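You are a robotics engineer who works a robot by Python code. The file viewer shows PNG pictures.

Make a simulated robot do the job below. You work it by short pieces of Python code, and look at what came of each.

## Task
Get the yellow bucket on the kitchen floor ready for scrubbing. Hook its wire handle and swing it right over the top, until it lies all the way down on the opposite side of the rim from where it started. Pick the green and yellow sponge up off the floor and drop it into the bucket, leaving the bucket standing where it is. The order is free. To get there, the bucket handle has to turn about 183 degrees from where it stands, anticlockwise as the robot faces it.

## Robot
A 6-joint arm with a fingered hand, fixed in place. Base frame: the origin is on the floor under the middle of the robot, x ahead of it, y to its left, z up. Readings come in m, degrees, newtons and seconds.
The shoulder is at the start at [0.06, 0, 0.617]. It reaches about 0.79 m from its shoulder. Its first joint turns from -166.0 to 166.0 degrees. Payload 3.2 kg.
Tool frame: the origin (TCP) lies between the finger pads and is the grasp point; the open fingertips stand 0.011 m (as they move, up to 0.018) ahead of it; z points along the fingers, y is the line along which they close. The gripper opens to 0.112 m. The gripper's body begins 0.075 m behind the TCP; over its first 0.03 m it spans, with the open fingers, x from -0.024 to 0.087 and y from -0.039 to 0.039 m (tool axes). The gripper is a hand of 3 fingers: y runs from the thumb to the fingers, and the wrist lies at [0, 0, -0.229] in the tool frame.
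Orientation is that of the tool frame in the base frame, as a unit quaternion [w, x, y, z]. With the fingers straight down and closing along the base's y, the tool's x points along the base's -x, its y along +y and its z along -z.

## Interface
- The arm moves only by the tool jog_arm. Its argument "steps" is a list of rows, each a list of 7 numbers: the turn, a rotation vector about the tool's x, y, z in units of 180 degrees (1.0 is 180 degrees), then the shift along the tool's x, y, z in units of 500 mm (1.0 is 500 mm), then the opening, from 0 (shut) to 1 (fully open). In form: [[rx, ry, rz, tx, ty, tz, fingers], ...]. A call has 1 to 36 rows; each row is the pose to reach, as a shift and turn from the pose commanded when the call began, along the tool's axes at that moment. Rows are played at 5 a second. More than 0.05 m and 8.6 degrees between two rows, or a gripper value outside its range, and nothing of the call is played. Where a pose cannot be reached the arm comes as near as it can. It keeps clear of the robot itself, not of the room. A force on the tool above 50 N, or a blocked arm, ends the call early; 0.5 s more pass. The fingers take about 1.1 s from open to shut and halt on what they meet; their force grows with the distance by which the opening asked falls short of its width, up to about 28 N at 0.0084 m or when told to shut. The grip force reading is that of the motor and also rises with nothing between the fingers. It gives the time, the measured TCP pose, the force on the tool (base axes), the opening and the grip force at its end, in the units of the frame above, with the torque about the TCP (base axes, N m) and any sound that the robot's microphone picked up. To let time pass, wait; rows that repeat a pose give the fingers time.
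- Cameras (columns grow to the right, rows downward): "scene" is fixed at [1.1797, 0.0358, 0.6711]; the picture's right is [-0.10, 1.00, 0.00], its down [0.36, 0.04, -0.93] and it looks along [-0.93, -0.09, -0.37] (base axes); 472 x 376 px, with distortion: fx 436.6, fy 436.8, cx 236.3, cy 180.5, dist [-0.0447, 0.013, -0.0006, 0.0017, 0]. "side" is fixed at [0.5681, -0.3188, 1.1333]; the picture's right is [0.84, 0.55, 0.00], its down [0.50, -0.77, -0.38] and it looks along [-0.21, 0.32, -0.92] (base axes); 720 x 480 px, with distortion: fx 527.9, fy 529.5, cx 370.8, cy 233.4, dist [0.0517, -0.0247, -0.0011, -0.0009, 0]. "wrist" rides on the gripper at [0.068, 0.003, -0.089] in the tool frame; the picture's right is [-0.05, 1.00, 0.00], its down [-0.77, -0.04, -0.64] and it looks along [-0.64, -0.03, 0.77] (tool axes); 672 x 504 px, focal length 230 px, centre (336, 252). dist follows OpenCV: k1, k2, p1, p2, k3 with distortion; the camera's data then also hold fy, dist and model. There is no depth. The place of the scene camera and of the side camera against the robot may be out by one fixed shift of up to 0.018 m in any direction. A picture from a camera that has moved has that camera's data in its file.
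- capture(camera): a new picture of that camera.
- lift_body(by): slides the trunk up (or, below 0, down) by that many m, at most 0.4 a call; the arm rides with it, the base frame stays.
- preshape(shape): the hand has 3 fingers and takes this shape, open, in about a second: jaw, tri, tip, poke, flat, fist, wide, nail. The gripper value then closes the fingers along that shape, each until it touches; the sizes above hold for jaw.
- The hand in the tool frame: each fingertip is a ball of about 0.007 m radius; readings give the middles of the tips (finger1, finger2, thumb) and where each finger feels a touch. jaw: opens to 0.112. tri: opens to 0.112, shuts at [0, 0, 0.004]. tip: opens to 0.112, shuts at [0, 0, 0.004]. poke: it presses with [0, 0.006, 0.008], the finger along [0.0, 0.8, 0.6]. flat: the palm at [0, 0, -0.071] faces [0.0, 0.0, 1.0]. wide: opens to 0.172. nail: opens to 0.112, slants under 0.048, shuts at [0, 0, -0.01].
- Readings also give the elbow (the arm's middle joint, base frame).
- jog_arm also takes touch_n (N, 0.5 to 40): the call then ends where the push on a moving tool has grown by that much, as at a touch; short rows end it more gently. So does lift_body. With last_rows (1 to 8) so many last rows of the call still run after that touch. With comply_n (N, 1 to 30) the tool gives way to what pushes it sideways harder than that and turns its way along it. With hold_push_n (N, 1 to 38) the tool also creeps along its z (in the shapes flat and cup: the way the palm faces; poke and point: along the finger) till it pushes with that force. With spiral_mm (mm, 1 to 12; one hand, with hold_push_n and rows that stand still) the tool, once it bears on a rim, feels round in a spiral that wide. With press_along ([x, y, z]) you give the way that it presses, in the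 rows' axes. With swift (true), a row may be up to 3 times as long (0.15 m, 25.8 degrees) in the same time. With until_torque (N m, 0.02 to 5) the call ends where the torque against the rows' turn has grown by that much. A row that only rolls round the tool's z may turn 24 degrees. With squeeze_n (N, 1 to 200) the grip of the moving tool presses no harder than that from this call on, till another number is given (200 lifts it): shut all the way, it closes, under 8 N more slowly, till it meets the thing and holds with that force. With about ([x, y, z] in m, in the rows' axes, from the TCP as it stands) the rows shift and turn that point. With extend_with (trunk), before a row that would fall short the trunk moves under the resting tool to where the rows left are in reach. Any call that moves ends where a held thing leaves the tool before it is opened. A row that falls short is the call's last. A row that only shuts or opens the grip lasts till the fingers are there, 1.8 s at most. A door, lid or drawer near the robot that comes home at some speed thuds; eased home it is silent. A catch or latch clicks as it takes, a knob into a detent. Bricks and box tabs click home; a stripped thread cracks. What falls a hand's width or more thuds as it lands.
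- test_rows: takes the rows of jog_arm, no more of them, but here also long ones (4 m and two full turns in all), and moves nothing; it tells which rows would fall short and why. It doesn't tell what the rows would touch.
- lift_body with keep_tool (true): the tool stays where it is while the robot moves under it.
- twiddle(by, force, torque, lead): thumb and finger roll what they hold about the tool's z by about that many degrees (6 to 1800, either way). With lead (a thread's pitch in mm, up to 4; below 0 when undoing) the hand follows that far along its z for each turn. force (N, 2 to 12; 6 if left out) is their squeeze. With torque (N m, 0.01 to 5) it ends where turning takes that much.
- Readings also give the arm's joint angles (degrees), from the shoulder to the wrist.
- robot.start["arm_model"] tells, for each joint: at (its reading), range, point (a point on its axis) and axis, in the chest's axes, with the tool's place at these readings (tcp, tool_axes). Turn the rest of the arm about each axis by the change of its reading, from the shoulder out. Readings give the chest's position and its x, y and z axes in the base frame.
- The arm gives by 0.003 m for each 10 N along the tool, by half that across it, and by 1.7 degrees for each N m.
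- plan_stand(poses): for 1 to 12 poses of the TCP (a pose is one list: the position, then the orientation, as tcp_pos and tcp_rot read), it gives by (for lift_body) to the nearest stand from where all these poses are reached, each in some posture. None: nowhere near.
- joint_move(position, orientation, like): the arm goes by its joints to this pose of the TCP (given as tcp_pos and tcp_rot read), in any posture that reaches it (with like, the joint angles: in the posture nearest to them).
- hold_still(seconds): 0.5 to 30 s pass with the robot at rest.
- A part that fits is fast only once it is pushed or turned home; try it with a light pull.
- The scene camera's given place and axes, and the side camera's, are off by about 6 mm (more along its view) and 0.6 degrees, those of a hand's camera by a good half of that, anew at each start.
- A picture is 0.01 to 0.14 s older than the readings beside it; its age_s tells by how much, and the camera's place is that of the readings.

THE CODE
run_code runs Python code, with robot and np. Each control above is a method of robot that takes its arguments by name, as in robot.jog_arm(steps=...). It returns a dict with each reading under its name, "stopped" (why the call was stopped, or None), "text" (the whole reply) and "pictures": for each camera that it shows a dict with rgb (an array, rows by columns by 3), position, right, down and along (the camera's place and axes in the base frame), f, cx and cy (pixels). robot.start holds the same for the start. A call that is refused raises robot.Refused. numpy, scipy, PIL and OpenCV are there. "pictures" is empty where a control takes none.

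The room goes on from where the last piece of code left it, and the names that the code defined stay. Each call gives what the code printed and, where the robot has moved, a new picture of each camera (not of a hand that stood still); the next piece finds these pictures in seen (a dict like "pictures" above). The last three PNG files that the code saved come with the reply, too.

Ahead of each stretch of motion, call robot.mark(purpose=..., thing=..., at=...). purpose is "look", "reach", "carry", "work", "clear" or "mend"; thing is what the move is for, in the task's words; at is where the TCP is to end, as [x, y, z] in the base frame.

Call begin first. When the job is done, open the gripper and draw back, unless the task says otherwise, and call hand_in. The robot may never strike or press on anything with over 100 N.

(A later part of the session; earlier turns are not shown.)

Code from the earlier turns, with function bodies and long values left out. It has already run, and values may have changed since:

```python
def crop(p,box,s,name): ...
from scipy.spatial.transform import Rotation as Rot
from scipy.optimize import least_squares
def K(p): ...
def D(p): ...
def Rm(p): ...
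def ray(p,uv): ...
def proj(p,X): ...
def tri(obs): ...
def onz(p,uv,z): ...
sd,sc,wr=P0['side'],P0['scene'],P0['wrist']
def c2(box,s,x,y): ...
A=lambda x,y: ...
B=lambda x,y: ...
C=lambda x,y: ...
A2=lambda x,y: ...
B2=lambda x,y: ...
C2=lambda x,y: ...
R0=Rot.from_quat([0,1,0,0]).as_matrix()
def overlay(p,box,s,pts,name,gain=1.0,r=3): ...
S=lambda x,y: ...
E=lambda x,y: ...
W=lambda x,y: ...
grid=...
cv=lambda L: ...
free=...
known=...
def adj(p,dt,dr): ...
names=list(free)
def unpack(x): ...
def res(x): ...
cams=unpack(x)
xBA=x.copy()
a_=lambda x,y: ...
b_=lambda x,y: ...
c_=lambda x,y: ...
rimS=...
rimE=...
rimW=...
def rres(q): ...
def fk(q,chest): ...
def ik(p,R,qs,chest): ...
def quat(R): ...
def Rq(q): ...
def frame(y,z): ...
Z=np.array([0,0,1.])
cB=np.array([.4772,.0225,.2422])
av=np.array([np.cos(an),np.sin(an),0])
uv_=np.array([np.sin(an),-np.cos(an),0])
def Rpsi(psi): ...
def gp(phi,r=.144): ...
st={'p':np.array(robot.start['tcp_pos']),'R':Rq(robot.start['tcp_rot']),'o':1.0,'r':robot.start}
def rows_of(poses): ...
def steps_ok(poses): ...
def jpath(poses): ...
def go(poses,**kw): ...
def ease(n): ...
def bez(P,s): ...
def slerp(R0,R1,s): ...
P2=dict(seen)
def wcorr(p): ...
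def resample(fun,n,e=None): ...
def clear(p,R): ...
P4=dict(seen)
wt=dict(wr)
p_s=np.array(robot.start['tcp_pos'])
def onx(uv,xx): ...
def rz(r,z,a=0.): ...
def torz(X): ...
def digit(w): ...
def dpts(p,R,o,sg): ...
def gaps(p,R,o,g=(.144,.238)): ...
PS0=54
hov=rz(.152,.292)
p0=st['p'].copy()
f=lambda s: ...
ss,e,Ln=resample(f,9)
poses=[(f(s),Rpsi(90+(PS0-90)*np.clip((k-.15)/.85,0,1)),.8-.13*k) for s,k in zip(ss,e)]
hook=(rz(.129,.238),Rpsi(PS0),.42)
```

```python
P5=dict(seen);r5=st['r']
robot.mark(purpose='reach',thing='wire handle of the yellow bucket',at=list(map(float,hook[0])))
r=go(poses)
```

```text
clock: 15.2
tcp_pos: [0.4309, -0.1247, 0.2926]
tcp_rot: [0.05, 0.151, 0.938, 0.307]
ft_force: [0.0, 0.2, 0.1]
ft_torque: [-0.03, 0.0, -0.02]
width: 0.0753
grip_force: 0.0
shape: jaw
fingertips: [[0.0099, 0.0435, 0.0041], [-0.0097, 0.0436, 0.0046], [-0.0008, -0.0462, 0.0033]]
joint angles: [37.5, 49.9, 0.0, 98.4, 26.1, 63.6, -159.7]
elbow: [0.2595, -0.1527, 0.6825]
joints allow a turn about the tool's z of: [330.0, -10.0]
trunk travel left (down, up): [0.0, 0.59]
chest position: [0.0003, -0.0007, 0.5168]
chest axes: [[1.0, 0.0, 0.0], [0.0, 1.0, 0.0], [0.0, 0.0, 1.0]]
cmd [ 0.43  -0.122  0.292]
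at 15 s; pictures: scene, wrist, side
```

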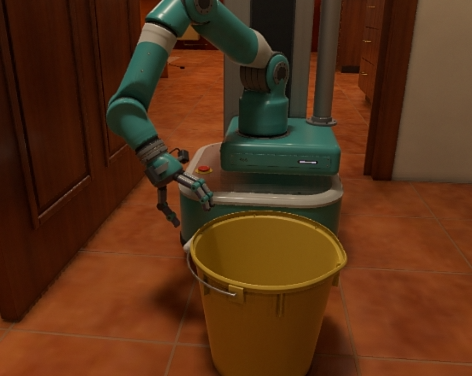

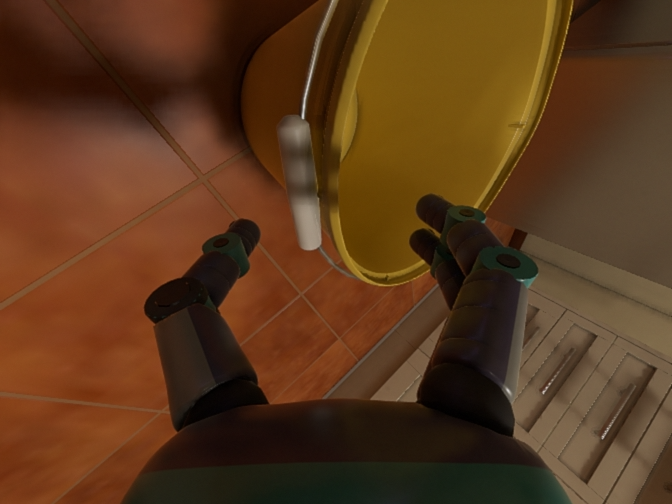

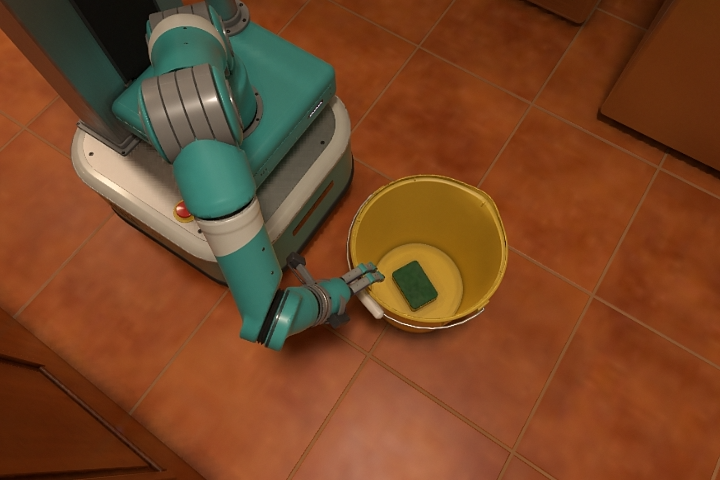

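```python
P6=dict(seen);r6=st['r']
def tipsof(r): return np.array(r['tcp_pos'])+np.array(r['fingertips'])@Rq(r['tcp_rot']).T
def fx(p,k):
    q=dict(cams[k]);q['rgb']=p[k]['rgb'];return q
th=np.linspace(0,2*np.pi,120)
rimpts=np.c_[.4768+.1358*np.cos(th),.022+.1358*np.sin(th),np.full(120,.2581)]
grippts=np.array([rz(.144,.2375,a) for a in np.linspace(-.0415,.0415,5)])
M=np.r_[rimpts,grippts,tipsof(r6)]
overlay(wcorr(P6['wrist']),(190,0,590,310),3,M,'a.png',1.5)
overlay(fx(P6,'scene'),(140,160,250,300),8,M,'b.png',1.6)
overlay(fx(P6,'side'),(320,240,420,340),10,M,'c.png',1.4)
```

```text
at 15 s; pictures: a.png, b.png, c.png
```

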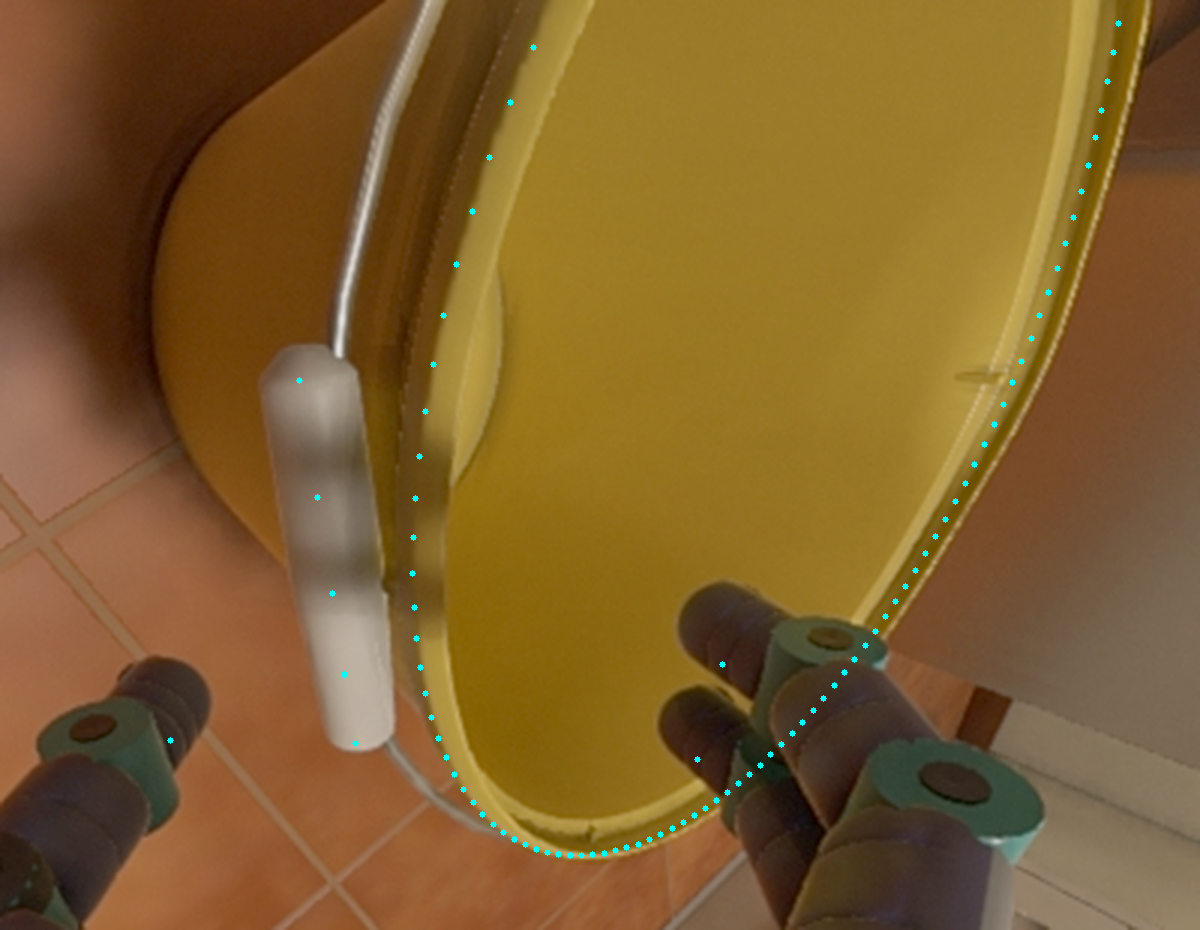

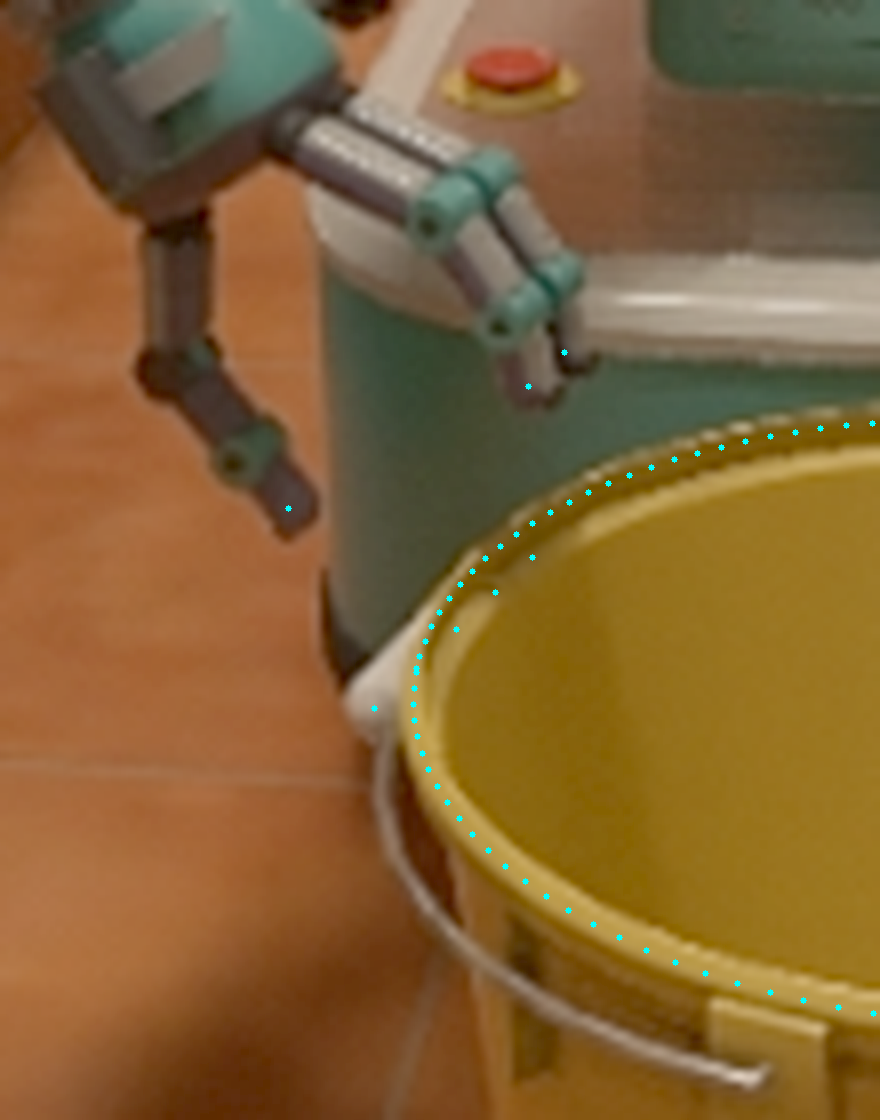

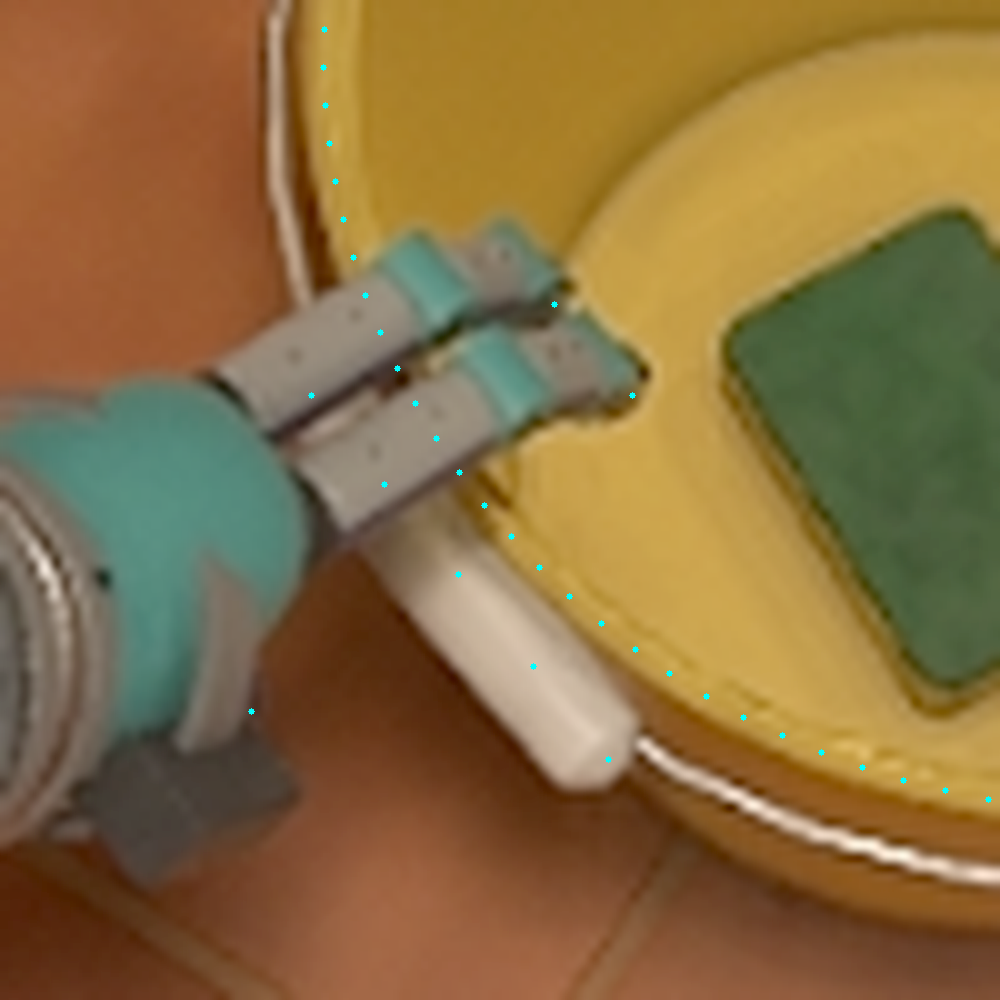

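```python
WP={'wrist':(wr,robot.start),'w2':(P2['wrist'],None),'w6':(P6['wrist'],r6)}
def wadj(p,dt,dr):
    T=Rm(p).T;return adj(p,T@dt,T@dr)
W6=lambda x,y:('w6',c2((190,0),3,x,y))
grid2=grid+[((0,0),W6(40,541)),((1,0),W6(333,884)),((0,-1),('w2',(346,297)))]
free2={k:list(v) for k,v in free.items()}
del free2['gripN'],free2['gripF']
free2['n1'].append(W6(978,377))
for i,uv in zip((1,2,3,0),[(288,113),(395,109),(381,232),(307,234)]): free2['sp%d'%i].append(('w2',uv))
t6=tipsof(r6)
known2=known+[(t6[0],W6(724,626)),(t6[1],W6(697,725)),(t6[2],W6(167,700)),(t6[2],('scene',c2((140,160),8,291,510))),(t6[1],('scene',c2((140,160),8,530,384))),(t6[0],('scene',c2((140,160),8,570,351)))]
names2=list(free2)
def unpack2(x):
    sh=x[:3];c={'side':adj(sd,sh+x[3:6],x[6:9]),'scene':adj(sc,sh+x[9:12],x[12:15])}
    for k,(p,_) in WP.items(): c[k]=wadj(p,x[15:18],x[18:21])
    return c
def res2(x):
    cs=unpack2(x); r=[x[:3]/.01,x[3:6]/.005,x[6:9]/.008,x[9:12]/.005,x[12:15]/.008,x[15:18]/.004,x[18:21]/.006]
    g=x[21:26]; c,s=np.cos(g[2]),np.sin(g[2]);sg=lambda k:1.2 if k in('w2','w6') else .6
    for (i,j),(k,uv) in grid2:
        X=[g[0]+c*i*g[3]-s*j*g[4],g[1]+s*i*g[3]+c*j*g[4],0]; r.append((proj(cs[k],X)[0]-uv)/sg(k))
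    for n,X in zip(names2,x[26:].reshape(-1,3)):
        for k,uv in free2[n]: r.append((proj(cs[k],X)[0]-uv)/sg(k))
    for X,(k,uv) in known2: r.append((proj(cs[k],X)[0]-uv)/(1.5 if k=='w6' else .8))
    return np.concatenate(r)
x0=np.r_[xBA[:15],np.zeros(6),xBA[21:26],np.concatenate([xBA[26:].reshape(-1,3)[names.index(n)] for n in names2])]
s2=least_squares(res2,x0,loss='soft_l1');x2=s2.x;cams2=unpack2(x2)
print(x2[:21].reshape(-1,3),x2[21:26]);print(np.round(s2.fun,1))
for n,X in zip(names2,x2[26:].reshape(-1,3)): print(n,X)
w6=lambda x,y:c2((190,0),3,x,y);s6=lambda x,y:c2((320,240),10,x,y)
# grip as a cylinder from its outlines
gl=[('w6',w6(*q)) for q in[(262,400),(285,550),(322,720),(359,390),(380,560),(394,715)]]+[('side',s6(*q)) for q in[(400,612),(545,775),(470,525),(630,700)]]+[('side',a_(*q)) for q in[(92,625),(228,790),(130,593),(265,760)]]+[('wrist',c_(*q)) for q in[(92,505),(185,345),(130,520),(232,360)]]
def gres(q):
    c=rz(q[0],q[1]);d=av+q[2]*uv_;d/=np.linalg.norm(d);out=[]
    for k,uv in gl:
        o,e=ray(cams2[k],uv);n=np.cross(d,e);n/=np.linalg.norm(n);out.append((abs((o-c)@n)-q[3])*1000/(1 if k=='w6' else 2))
    return np.array(out)
g=least_squares(gres,[.144,.2375,0,.0095]);print('grip r,z,skew,rad',g.x,np.round(g.fun,1))
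rim6=[w6(*q) for q in[(520,0),(470,130),(425,280),(400,430),(396,560),(440,755),(500,830),(580,859),(680,835)]]
def rres2(q):
    r=[];th=np.linspace(0,2*np.pi,4000);X=np.c_[q[0]+q[3]*np.cos(th),q[1]+q[3]*np.sin(th),np.full(4000,q[2])]
    for k,L in(('side',rimS),('scene',rimE),('wrist',rimW),('w6',rim6)):
        for uv in L:
            o,d=ray(cams2[k],uv);Y=X-o;r.append((np.linalg.norm(Y-np.outer(Y@d,d),axis=1).min()-.004)*1000)
    return np.array(r)
s=least_squares(rres2,[.478,.022,.257,.134],diff_step=1e-3,x_scale=.001);print(s.x,torz(s.x[:3]),np.round(s.fun,1))
pf=x2[26:].reshape(-1,3)[names2.index('pivF')];pn=onz(cams2['wrist'],c_(790,178),pf[2]);print('pivots',torz([pf,pn]))
```

```text
[[ 0.0082 -0.0008 -0.0003]
 [-0.0009  0.0046 -0.    ]
 [-0.0045 -0.0085  0.0026]
 [ 0.0029 -0.0051 -0.0001]
 [ 0.0094 -0.0079 -0.0091]
 [ 0.0004  0.0048  0.0003]
 [ 0.0004  0.0024 -0.0024]] [ 0.4756 -0.1613 -0.0007  0.3397  0.3793]
[ 0.8 -0.1 -0.  -0.2  0.9 -0.  -0.6 -1.1  0.3  0.6 -1.  -0.   1.2 -1.
 -1.1  0.1  1.2  0.1  0.1  0.4 -0.4 -0.3  0.5 -0.2 -0.  -0.1 -0.1 -0.7
  0.5  0.6  0.3  0.5 -0.6 -0.3 -1.2 -0.8 -0.1 -0.3  0.7  0.2 -0.2  0.3
  0.5 -0.2  0.5  0.3  0.4 -0.6 -1.6  0.8 -0.2 -1.1  0.5  0.   0.3  0.5
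 -0.3  0.3 -1.2  0.3 -0.9 -0.6  1.7  0.5  0.6  0.1 -0.4  0.  -0.2  0.2
  0.6  0.1 -0.3  0.1 -0.2  0.1 -0.5 -0.1 -0.2 -0.2 -0.1 -0.   0.2  0.2
 -0.1  0.2 -0.6 -0.8  0.7 -0.2 -0.1  0.6 -0.   0.3  0.4 -0.1 -0.1  0.2
 -0.2  0.1 -0.4 -0.4  0.2 -0.1  0.5  0.6 -0.2  0.4  0.3  0.7 -0.2 -0.9
 -0.  -0.  -0.1  1.8  0.1  1.9  0.5  0.1 -0.1 -0.7  0.9 -0.5  0.3 -0.
  0.1  0.4  0.3  0.  -0.1 -0.1 -0.2 -1.1 -0.1  0.4  0.7 -0.3 -0.4 -2.9
 -0.1 -0.  -2.5  0.9  0.2 -0.1  0.6 -0.4  0.7 -0.1 -0.3  0.3 -0.1  0.2
  1.   0.1 -1.2  0.  -0.4 -0.6 -0.4]
s1 [ 0.1584 -0.1671  0.2447]
s2 [ 0.1874 -0.1371  0.244 ]
s3 [0.1972 0.0982 0.2437]
pivF [ 0.6197 -0.0217  0.2439]
n1 [0.5228 0.1511 0.2483]
n2 [0.3917 0.1218 0.2538]
n3 [ 0.35   -0.0067  0.2498]
n4 [ 0.4426 -0.1041  0.2547]
sp0 [ 0.3967 -0.3931  0.0317]
sp1 [ 0.3707 -0.3017  0.0317]
sp2 [ 0.4309 -0.2841  0.0308]
sp3 [ 0.4595 -0.3752  0.0311]
grip r,z,skew,rad [ 0.1436  0.2396 -0.0057  0.009 ] [-0.1  1.1  0.3 -0.2  0.3 -0.4  0.6 -0.1 -0.2  0.8 -0.5 -0.6  0.2 -0.3
 -1.1 -0.8 -0.   0.2]
[0.4819 0.0222 0.259  0.135 ] [[-0.0012  0.259   0.0046]] [ 0.9  0.7 -0.1 -2.8 -1.6  0.6  0.8  0.6 -1.  -2.2 -2.3 -2.2 -1.4 -0.6
 -0.7  0.2 -0.7 -0.5  1.1  0.1 -1.7 -2.9 -0.9 -0.2 -1.  -1.1  0.4  1.1
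  0.5 -0.5 -0.6  2.4  0.6 -1.8 -1.9 -3.   1.3  0.4  0.2  1.2  1.9  2.5
  1.9  2.5  2.3  2.6  2.5  2.1  0.8  0.2  0.7  1.9]
pivots [[-0.0023  0.2439  0.1492]
 [-0.0033  0.2439 -0.1389]]
at 15 s; pictures: none, as the robot has not moved
```

```python
cB=cB-.002*uv_+.005*av;cB[2]=.244;RH=.146
def gaps(p,R,o,g=(.1456,.2396)):
    out=[]
    for sg in(-1,1):
        X=dpts(p,R,o,sg);rim=np.array([[.137,.260],[.137,.256],[.130,.25],[.129,.24],[.127,.22],[.125,.2]]);rim=np.r_[rim,rim*[-1,1],[[-.1445,.260]]]
        out+=[np.linalg.norm(X[:,None]-rim[None],axis=2).min()-.0105,np.linalg.norm(X-g,axis=1).min()-.016]
    return np.round(np.array(out)*1000,1)
def bytip(r,z,psi,w,sg=-1,a=0.):
    R=Rpsi(psi);return (rz(r,z,a)-R@np.array([0,sg*(w/2+.0075),.004]),R,w/.112)
poses=[bytip(.183,.250,54,.068),bytip(.175,.232,54,.060),bytip(.165,.220,54,.052),bytip(.157,.217,54,.047),bytip(.153,.218,54,.046)]
print(steps_ok(poses))
for p,R,o in poses: print(torz(p)[0],gaps(p,R,o))
print(jpath(poses))
assert min(gaps(*q).min() for q in poses)>4
robot.mark(purpose='reach',thing='wire handle of the yellow bucket',at=list(map(float,poses[-1][0])))
r=go(poses);print(torz(tipsof(r)))
P7={k:robot.capture(camera=k)['pictures'][k] for k in('scene','wrist')}
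overlay(P7['scene'],(140,180,250,300),8,[],'b.png',1.6)
```

```text
(np.float64(0.020901291555550337), np.float64(0.0))
[0.1518 0.2776 0.    ] [35.9 22.8 33.7 50.2]
[ 0.147   0.2573 -0.    ] [34.4 14.4 17.3 32.1]
[ 0.1402  0.2429 -0.    ] [27.5 11.6 10.9 24. ]
[0.1343 0.2385 0.    ] [19.6  9.3 12.9 25.2]
[0.1307 0.2392 0.    ] [15.6  6.4 16.1 28.3]
[[  37.   52.    0.   97.   28.   62. -160.    0.]
 [  36.   55.    0.   97.   30.   59. -161.    0.]
 [  35.   57.    0.   97.   32.   58. -162.    0.]
 [  34.   58.    0.   97.   34.   57. -162.    0.]
 [  34.   58.    0.   97.   34.   56. -162.    0.]]
clock: 16.7
tcp_pos: [0.4407, -0.1023, 0.2405]
tcp_rot: [0.05, 0.151, 0.939, 0.305]
ft_force: [0.4, 0.1, -0.2]
ft_torque: [0.0, 0.0, 0.0]
width: 0.044
grip_force: 0.1
shape: jaw
fingertips: [[0.0095, 0.0299, 0.0043], [-0.01, 0.0307, 0.0051], [-0.0002, -0.0273, 0.0033]]
joint angles: [34.2, 57.6, 0.0, 97.1, 33.8, 56.7, -161.9]
elbow: [0.2835, -0.1514, 0.6462]
joints allow a turn about the tool's z of: [330.0, -10.0]
trunk travel left (down, up): [0.0, 0.59]
chest position: [0.0003, -0.0007, 0.5168]
chest axes: [[1.0, 0.0, 0.0], [0.0, 1.0, 0.0], [0.0, 0.0, 1.0]]
cmd [ 0.442  -0.1014  0.2392]
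[[ 0.1052  0.2546 -0.0104]
 [ 0.1042  0.2544  0.0092]
 [ 0.1521  0.2218 -0.0008]]
at 17 s; pictures: scene, wrist, side, b.png
```

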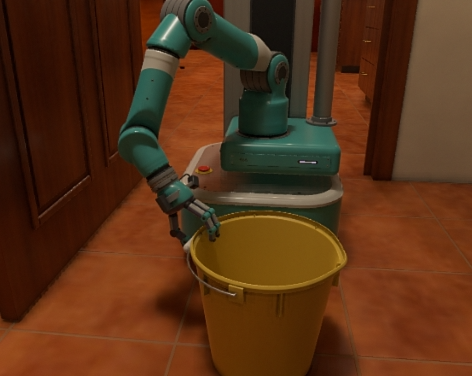

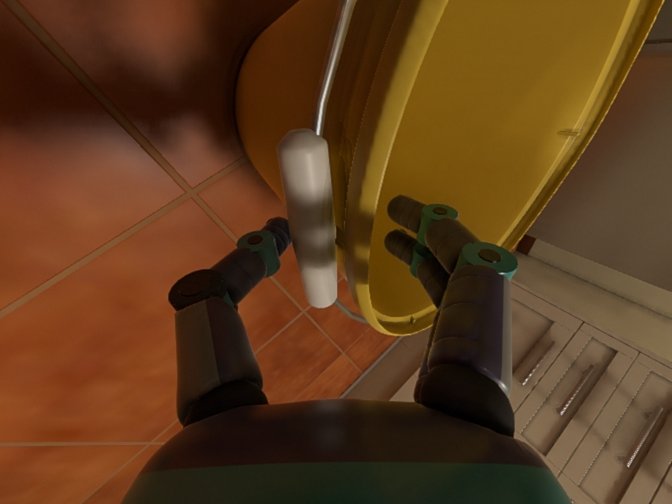

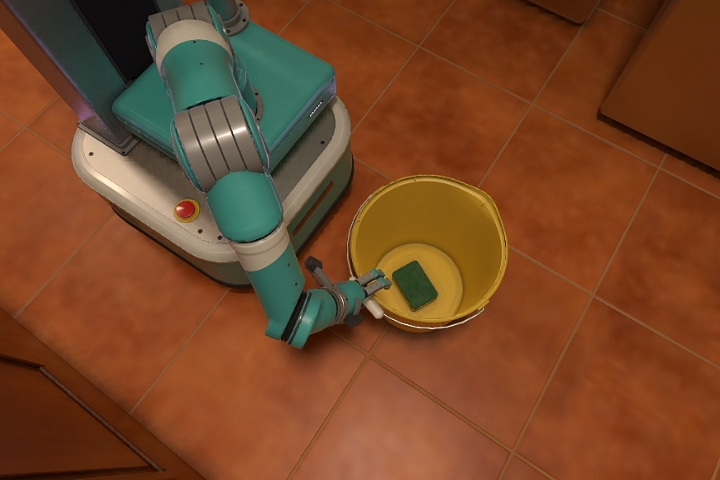

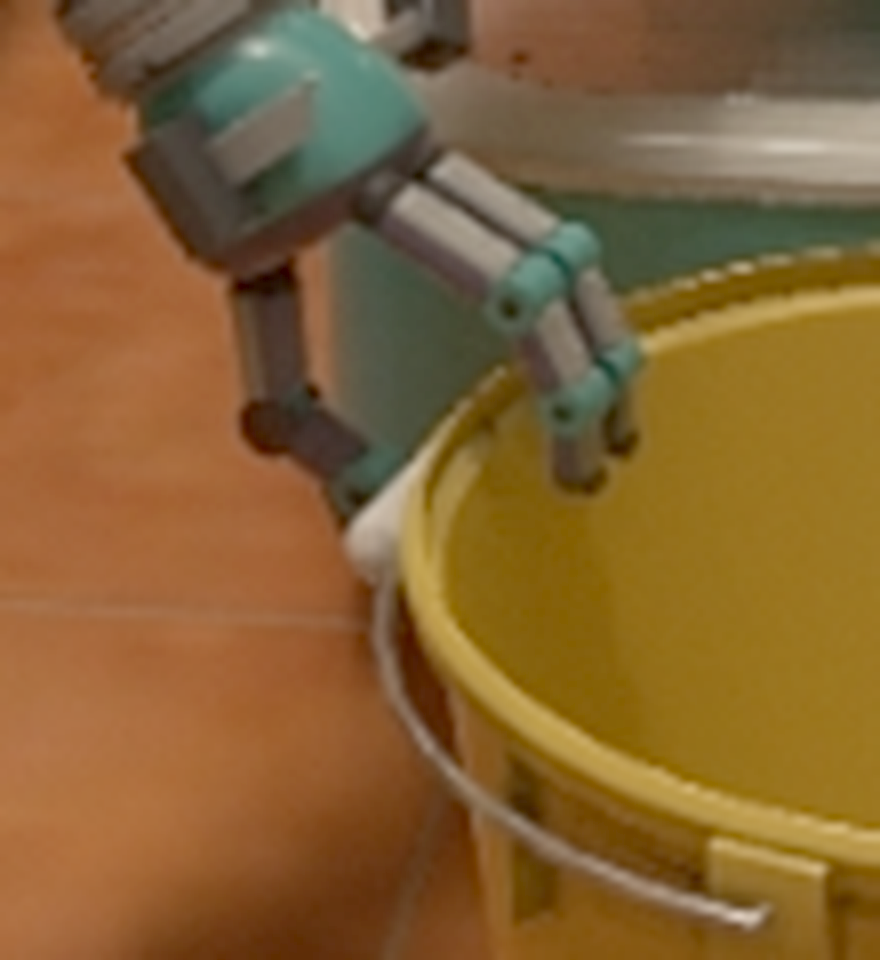

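```python
r7=st['r']
poses=[bytip(r_,z_,ps_,.046) for r_,z_,ps_ in[(.153,.226,54),(.153,.238,54),(.153,.250,54),(.1525,.261,54),(.148,.271,54.5),(.140,.280,55),(.131,.289,56)]]
for p,R,o in poses: print(torz(p)[0],gaps(p,R,o)[[0,2]])
robot.mark(purpose='work',thing='wire handle of the yellow bucket',at=list(map(float,poses[-1][0])))
r=go(poses,touch_n=2.5);print(torz(tipsof(r)))
P8={k:robot.capture(camera=k)['pictures'][k] for k in('scene','wrist')}
overlay(P8['scene'],(140,150,360,320),5,[],'b.png',1.6)
```

```text
[0.1307 0.2472 0.    ] [16.2 18.4]
[0.1307 0.2592 0.    ] [13.6 25. ]
[0.1307 0.2712 0.    ] [ 6.6 31.7]
[0.1302 0.2822 0.    ] [ 5.  39.5]
[0.1255 0.292  0.    ] [ 5.1 49.9]
[0.1173 0.3008 0.    ] [ 9.7 61.8]
[0.108  0.3094 0.    ] [19.1 74.3]
clock: 20.3
tcp_pos: [0.4488, -0.0805, 0.3111]
tcp_rot: [0.045, 0.151, 0.944, 0.289]
ft_force: [0.0, -0.3, -0.9]
ft_torque: [0.01, -0.06, 0.03]
width: 0.0465
grip_force: 0.1
shape: jaw
fingertips: [[0.0095, 0.0299, 0.0043], [-0.01, 0.0307, 0.0051], [-0.0001, -0.0296, 0.0027]]
touch: [-, -, [-0.0003, -0.0236, 0.004]]
joint angles: [30.1, 45.0, 0.0, 102.2, 29.1, 59.2, -152.4]
elbow: [0.2629, -0.1159, 0.7009]
joints allow a turn about the tool's z of: [320.0, -20.0]
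trunk travel left (down, up): [0.0, 0.59]
chest position: [0.0003, -0.0007, 0.5168]
chest axes: [[1.0, 0.0, 0.0], [0.0, 1.0, 0.0], [0.0, 0.0, 1.0]]
cmd [ 0.449  -0.0798  0.3094]
[[ 0.0815  0.3243 -0.0094]
 [ 0.0804  0.324   0.0101]
 [ 0.1317  0.2923  0.    ]]
at 20 s; pictures: scene, wrist, side, b.png
```

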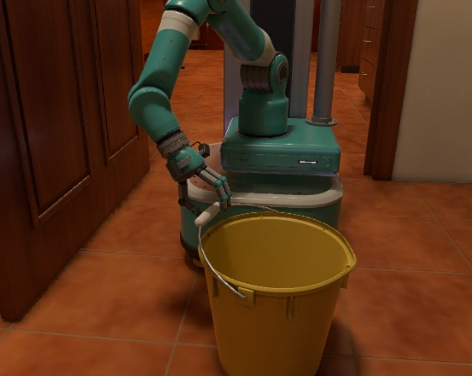

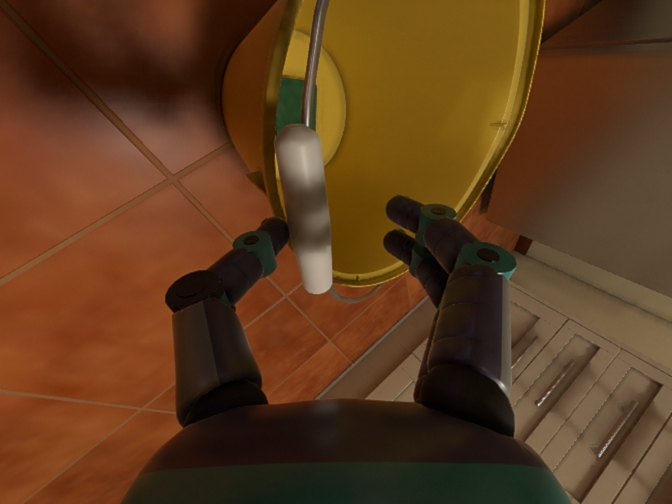

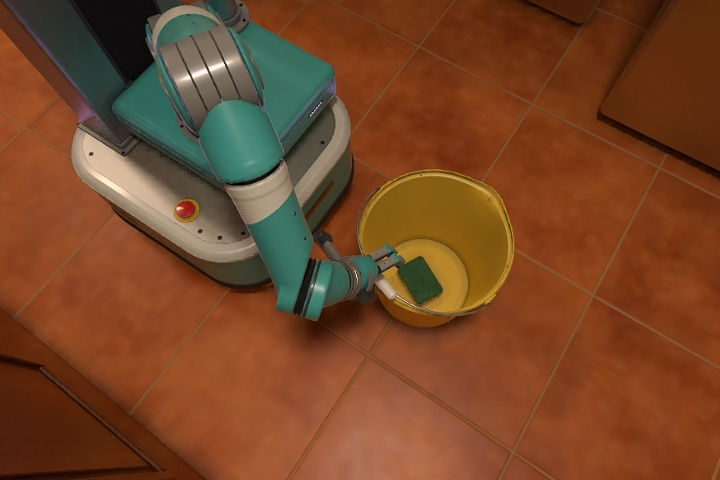

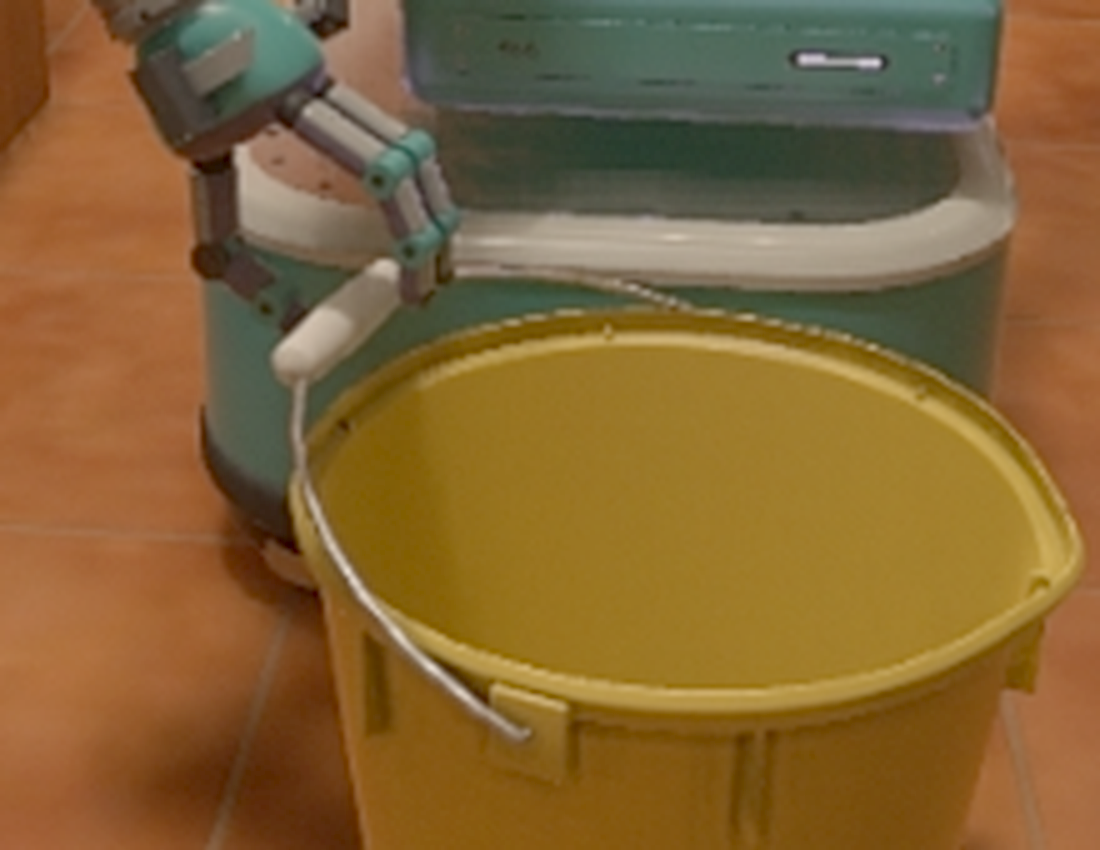

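```python
P8['side']=seen['side'];r8=st['r']
def fx(p,k):
    q=dict(cams2[k]);q['rgb']=p[k]['rgb'];return q
def wc(p): return wadj(p,x2[15:18],x2[18:21])
overlay(P8['side'],(330,160,530,350),5,[],'a.png',1.3)
overlay(P8['scene'],(165,190,365,376),5,[],'b.png',1.7)
overlay(P8['wrist'],(160,0,600,320),3,[],'c.png',1.6)
```

```text
at 20 s; pictures: a.png, b.png, c.png
```

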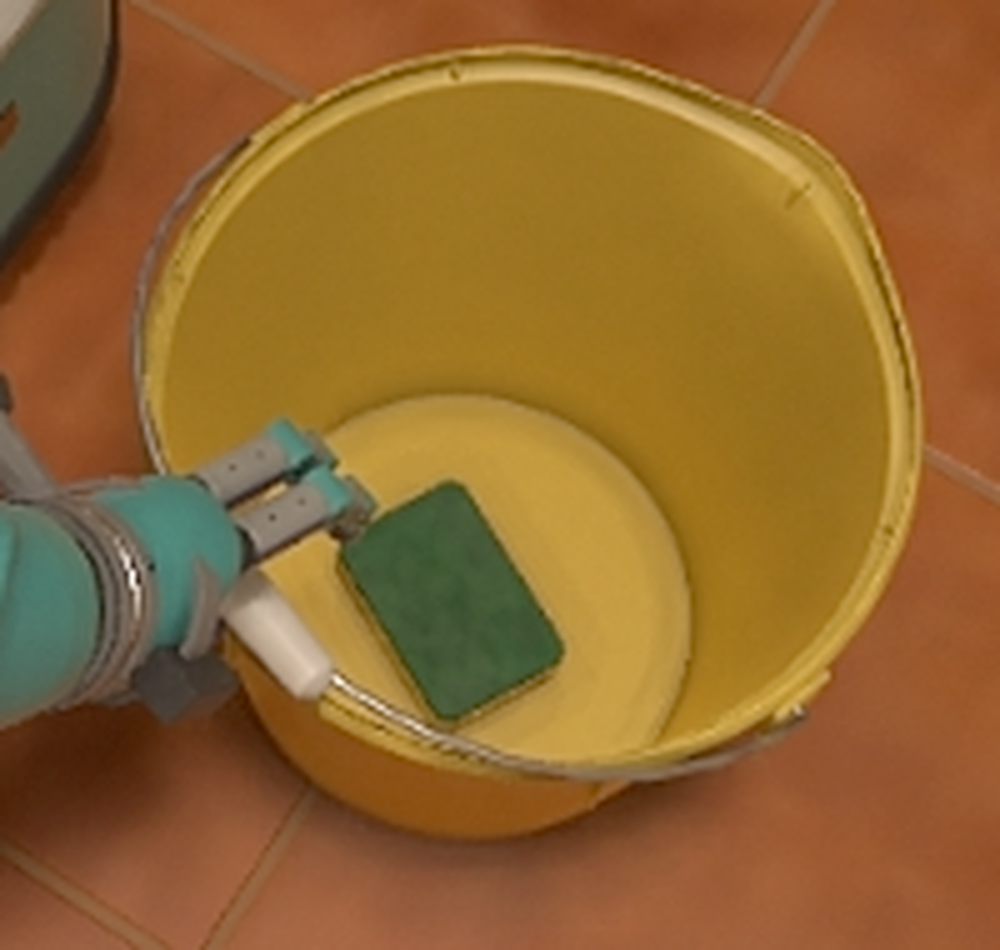

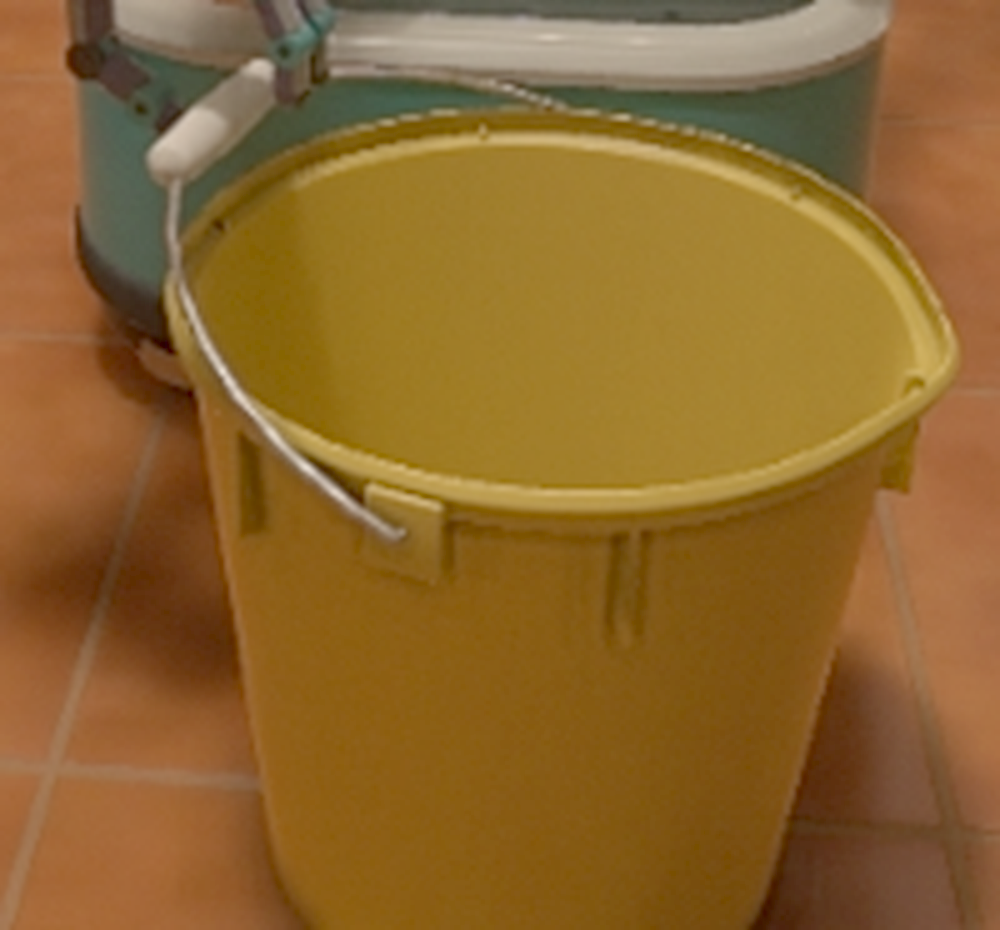

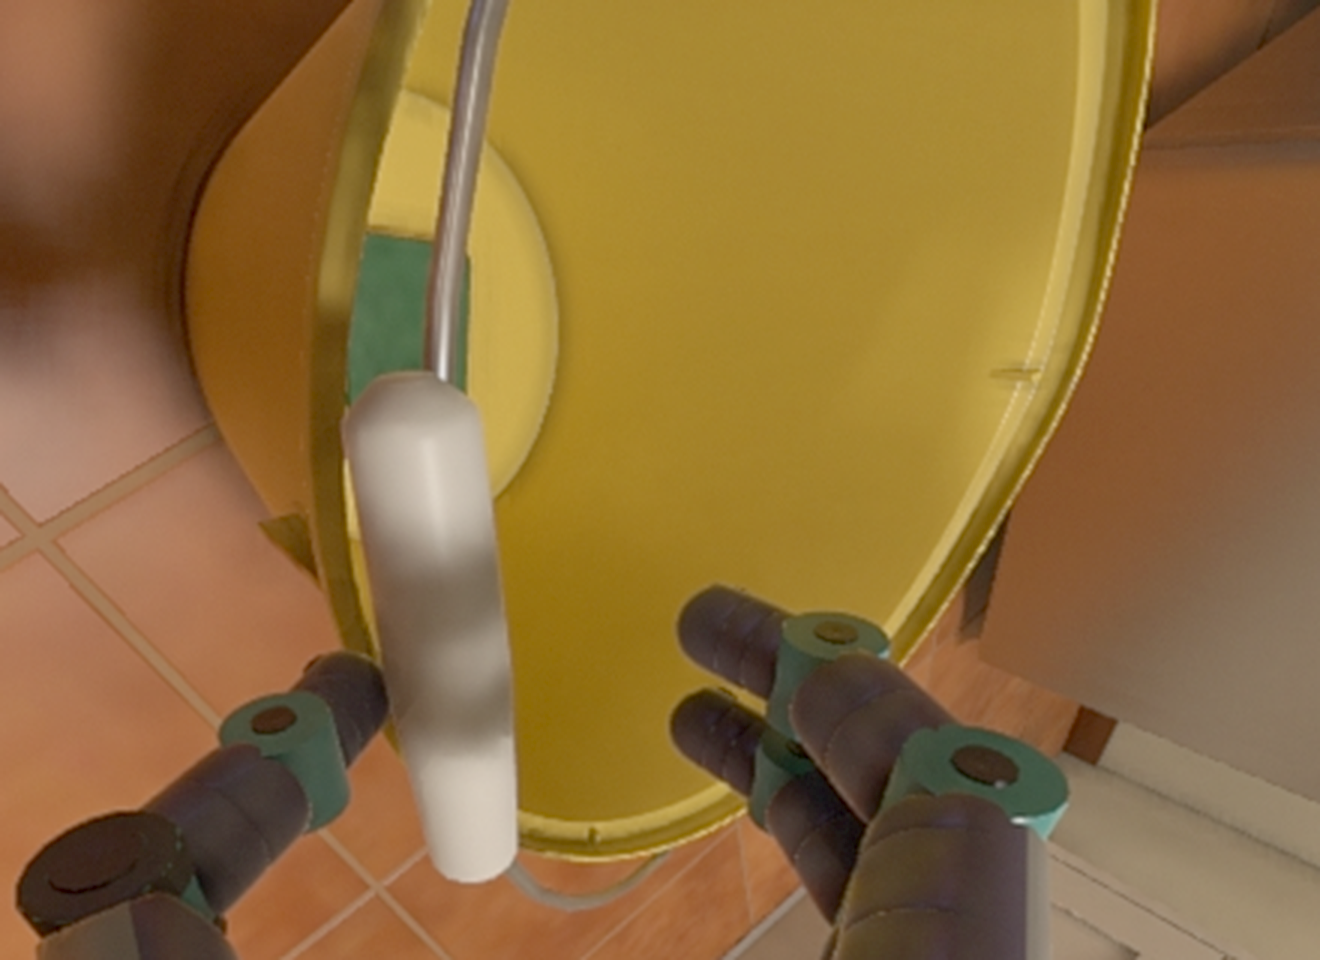

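```python
F=dict(zip(names2,x2[26:].reshape(-1,3)))
w8=wc(P8['wrist']);c8=lambda x,y:c2((160,0),3,x,y)
obs=[('pivF',cams2['side'],a_(801,716),a_(770,748)),('pivF',cams2['scene'],b_(397,537),b_(347,526)),('n1',cams2['side'],a_(799,194),a_(765,222)),('n1',cams2['scene'],b_(914,386),b_(865,375)),('n2',cams2['side'],a_(456,70),a_(422,98)),('n2',cams2['scene'],b_(797,193),b_(752,185)),('n3',cams2['scene'],b_(484,133),b_(443,132)),('n3',cams2['side'],a_(178,272),a_(140,312)),('n4',cams2['scene'],b_(221,225),b_(180,215))]
c0=np.array([cB[0],cB[1],0])
def mres(q):
    R=Rot.from_rotvec(q[3:]).as_matrix();return np.concatenate([proj(p,c0+q[:3]+R@(F[n]-c0))[0]-proj(p,F[n])[0]-(np.array(u)-u0) for n,p,u,u0 in obs])
m=least_squares(mres,np.zeros(6));print(m.x[:3],m.x[:3]@uv_,m.x[:3]@av,np.degrees(m.x[3:]),np.round(m.fun,1))
for n in('pivF','n1','n2'): print(n,torz(F[n]),torz(tri([(p,u) for k,p,u,_ in obs if k==n])[0]))
# bottom circle before and after
b0=[a_(*q) for q in[(440,417),(330,438),(250,505),(211,600),(550,452),(630,525),(666,620),(650,730)]]
b1=[a_(*q) for q in[(460,394),(360,412),(570,425),(650,493),(691,600),(675,700)]]
def circ(L,rad=None):
    X=np.array([onz(cams2['side'],u,.005) for u in L])[:,:2];s=least_squares(lambda q:np.linalg.norm(X-q[:2],axis=1)-(rad or q[2]),[.48,.02,.09]);return s.x
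q=circ(b0);print(q,circ(b1,q[2]))
gl=[(w8,c8(*q)) for q in[(344,430),(385,670),(430,850),(480,420),(503,620),(517,840)]]+[(cams2['scene'],b_(*q)) for q in[(152,148),(240,68),(190,180),(270,110)]]+[(cams2['side'],a_(*q)) for q in[(228,625),(292,690),(262,580),(330,660)]]
def gfit(gl,q0):
    def f(q):
        c=rz(q[0],q[1]);d=av+q[2]*uv_;d/=np.linalg.norm(d);out=[]
        for p,uv in gl:
            o,e=ray(p,uv);n=np.cross(d,e);n/=np.linalg.norm(n);out.append((abs((o-c)@n)-.009)*1000/(1 if 'dist' not in p else 2))
        return np.array(out)
    s=least_squares(f,q0);return s.x,np.round(s.fun,1)
print(gfit(gl,[.118,.30,0]))
```

```text
[ 0.0021  0.0174 -0.0001] -0.017194707235226248 -0.0034243567874400107 [ 0.0599  0.405  -0.4834] [-0.1  0.  -0.1  0.3 -0.1  0.1  0.3 -0.   0.3 -0.4  0.1 -0.4  0.3  0.6
 -0.4  1.1  0.4 -0.9]
pivF [[-0.0003  0.2439  0.1442]] [[-0.0167  0.2435  0.1425]]
n1 [[-0.1344  0.2483 -0.0016]] [[-0.1518  0.2487 -0.0018]]
n2 [[-0.0658  0.2538 -0.1171]] [[-0.084   0.253  -0.1189]]
[0.4833 0.0226 0.1016] [0.4865 0.0388 0.09  ]
(array([0.117 , 0.2987, 0.0003]), array([-0.1,  1. , -0.4,  0.1,  1.1,  0.4, -0.2,  0.3,  0.3,  0.9,  1. ,
       -0.2, -1. , -0.9]))
at 20 s; pictures: none, as the robot has not moved
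```

```python
r=robot.hold_still(seconds=1.0);print(r['text'])
```

```text
clock: 21.3
tcp_pos: [0.449, -0.0808, 0.3111]
tcp_rot: [0.044, 0.151, 0.944, 0.289]
ft_force: [0.2, -0.6, -0.5]
mean force: [-0.26, -0.65, -0.38]
ft_torque: [-0.01, -0.01, 0.04]
width: 0.0462
grip_force: 0.1
shape: jaw
fingertips: [[0.0095, 0.0299, 0.0043], [-0.01, 0.0307, 0.0051], [-0.0001, -0.0296, 0.0027]]
touch: [-, -, [0.0001, -0.0242, 0.0053]]
joint angles: [30.1, 45.0, 0.0, 102.1, 29.0, 59.3, -152.4]
elbow: [0.2629, -0.1159, 0.7009]
trunk travel left (down, up): [0.0, 0.59]
chest position: [0.0003, -0.0007, 0.5168]
chest axes: [[1.0, 0.0, 0.0], [0.0, 1.0, 0.0], [0.0, 0.0, 1.0]]
at 21 s; pictures: scene, wrist, side
```

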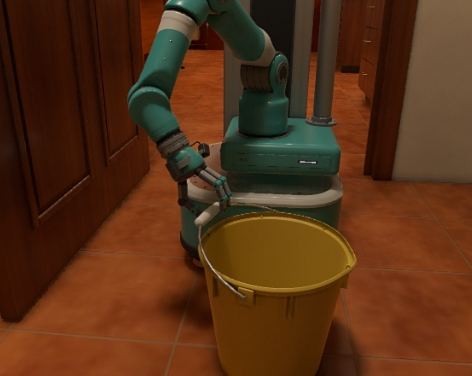

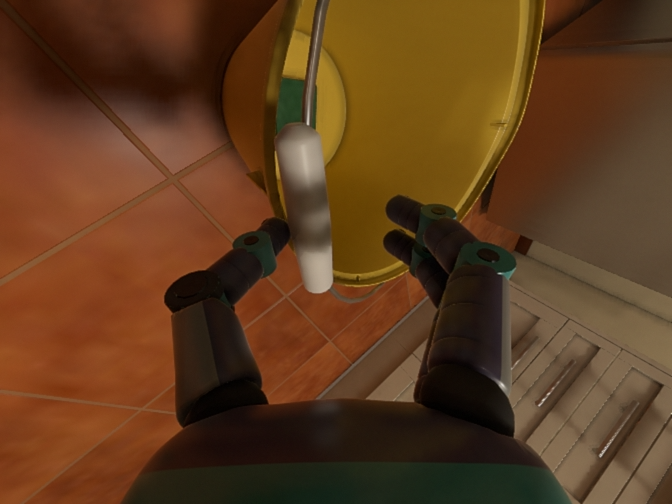

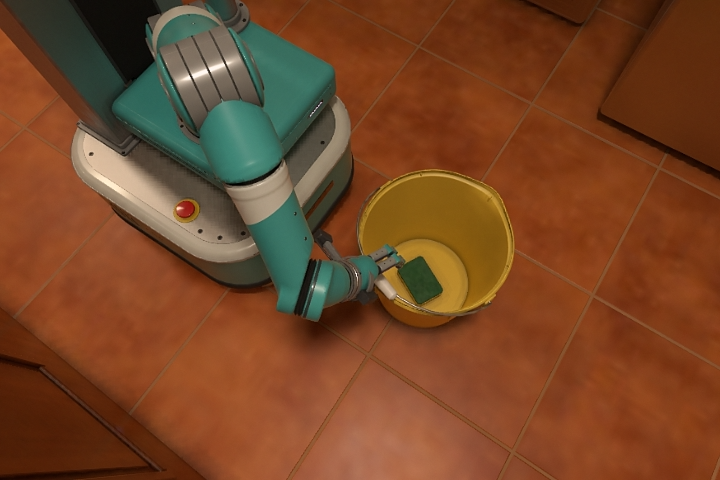

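```python
ee=lambda a:np.array([np.cos(np.radians(a)),np.sin(np.radians(a))])
H=np.array([-.0172,.244]);RH=.145;ph0=22.2;th0=-21
T0=np.array([.131,.289])
poses=[]
for s in ease(10):
    ph=ph0+(70-ph0)*s;psi=56+2*s**2;th=th0+.56*(ph-ph0)+.44*(psi-56)
    T=T0+RH*(ee(ph)-ee(ph0))+.016*(ee(th)-ee(th0))-.002*min(1,(ph-ph0)/10)*ee(ph)
    poses.append(bytip(T[0],T[1],psi,.046,a=-.001*s));print(round(ph,1),T)
print(steps_ok(poses));print(jpath(poses)[[0,4,-1]])
robot.mark(purpose='work',thing='wire handle of the yellow bucket',at=list(map(float,poses[-1][0])))
r=go(poses);print(torz(tipsof(r)))
P9={k:robot.capture(camera=k)['pictures'][k] for k in('scene','wrist','side')}
overlay(P9['scene'],(160,120,360,320),5,[],'b.png',1.6)
```

```text
25.3 [0.1275 0.2963]
29.5 [0.1221 0.3059]
34.5 [0.1151 0.3171]
40.2 [0.1068 0.3292]
46.1 [0.0968 0.3409]
52.0 [0.0858 0.3516]
57.7 [0.0743 0.3606]
62.7 [0.0633 0.3677]
66.9 [0.0538 0.3729]
70.0 [0.0466 0.3762]
(np.float64(0.01537247212539828), np.float64(0.3370799999999949))
[[  29.   44.    0.  103.   29.   59. -152.    0.]
 [  25.   37.    0.  104.   27.   62. -145.    0.]
 [  17.   32.    0.  103.   25.   61. -134.    0.]]
clock: 23.8
tcp_pos: [0.4745, 0.0008, 0.3987]
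tcp_rot: [0.044, 0.15, 0.949, 0.272]
ft_force: [-0.1, -0.2, -0.2]
ft_torque: [-0.01, -0.01, 0.01]
width: 0.0455
grip_force: 0.1
shape: jaw
fingertips: [[0.0095, 0.0299, 0.0043], [-0.01, 0.0307, 0.0051], [-0.0002, -0.0298, 0.004]]
joint angles: [17.0, 31.5, 0.0, 103.0, 24.7, 62.1, -133.7]
elbow: [0.2331, -0.0547, 0.7525]
joints allow a turn about the tool's z of: [300.0, -40.0]
trunk travel left (down, up): [0.0, 0.59]
chest position: [0.0003, -0.0007, 0.5168]
chest axes: [[1.0, 0.0, 0.0], [0.0, 1.0, 0.0], [0.0, 0.0, 1.0]]
cmd [0.4745 0.0014 0.3957]
[[-0.0042  0.4109 -0.0104]
 [-0.0053  0.4107  0.0091]
 [ 0.0466  0.3795 -0.0005]]
at 24 s; pictures: scene, wrist, side, b.png
```

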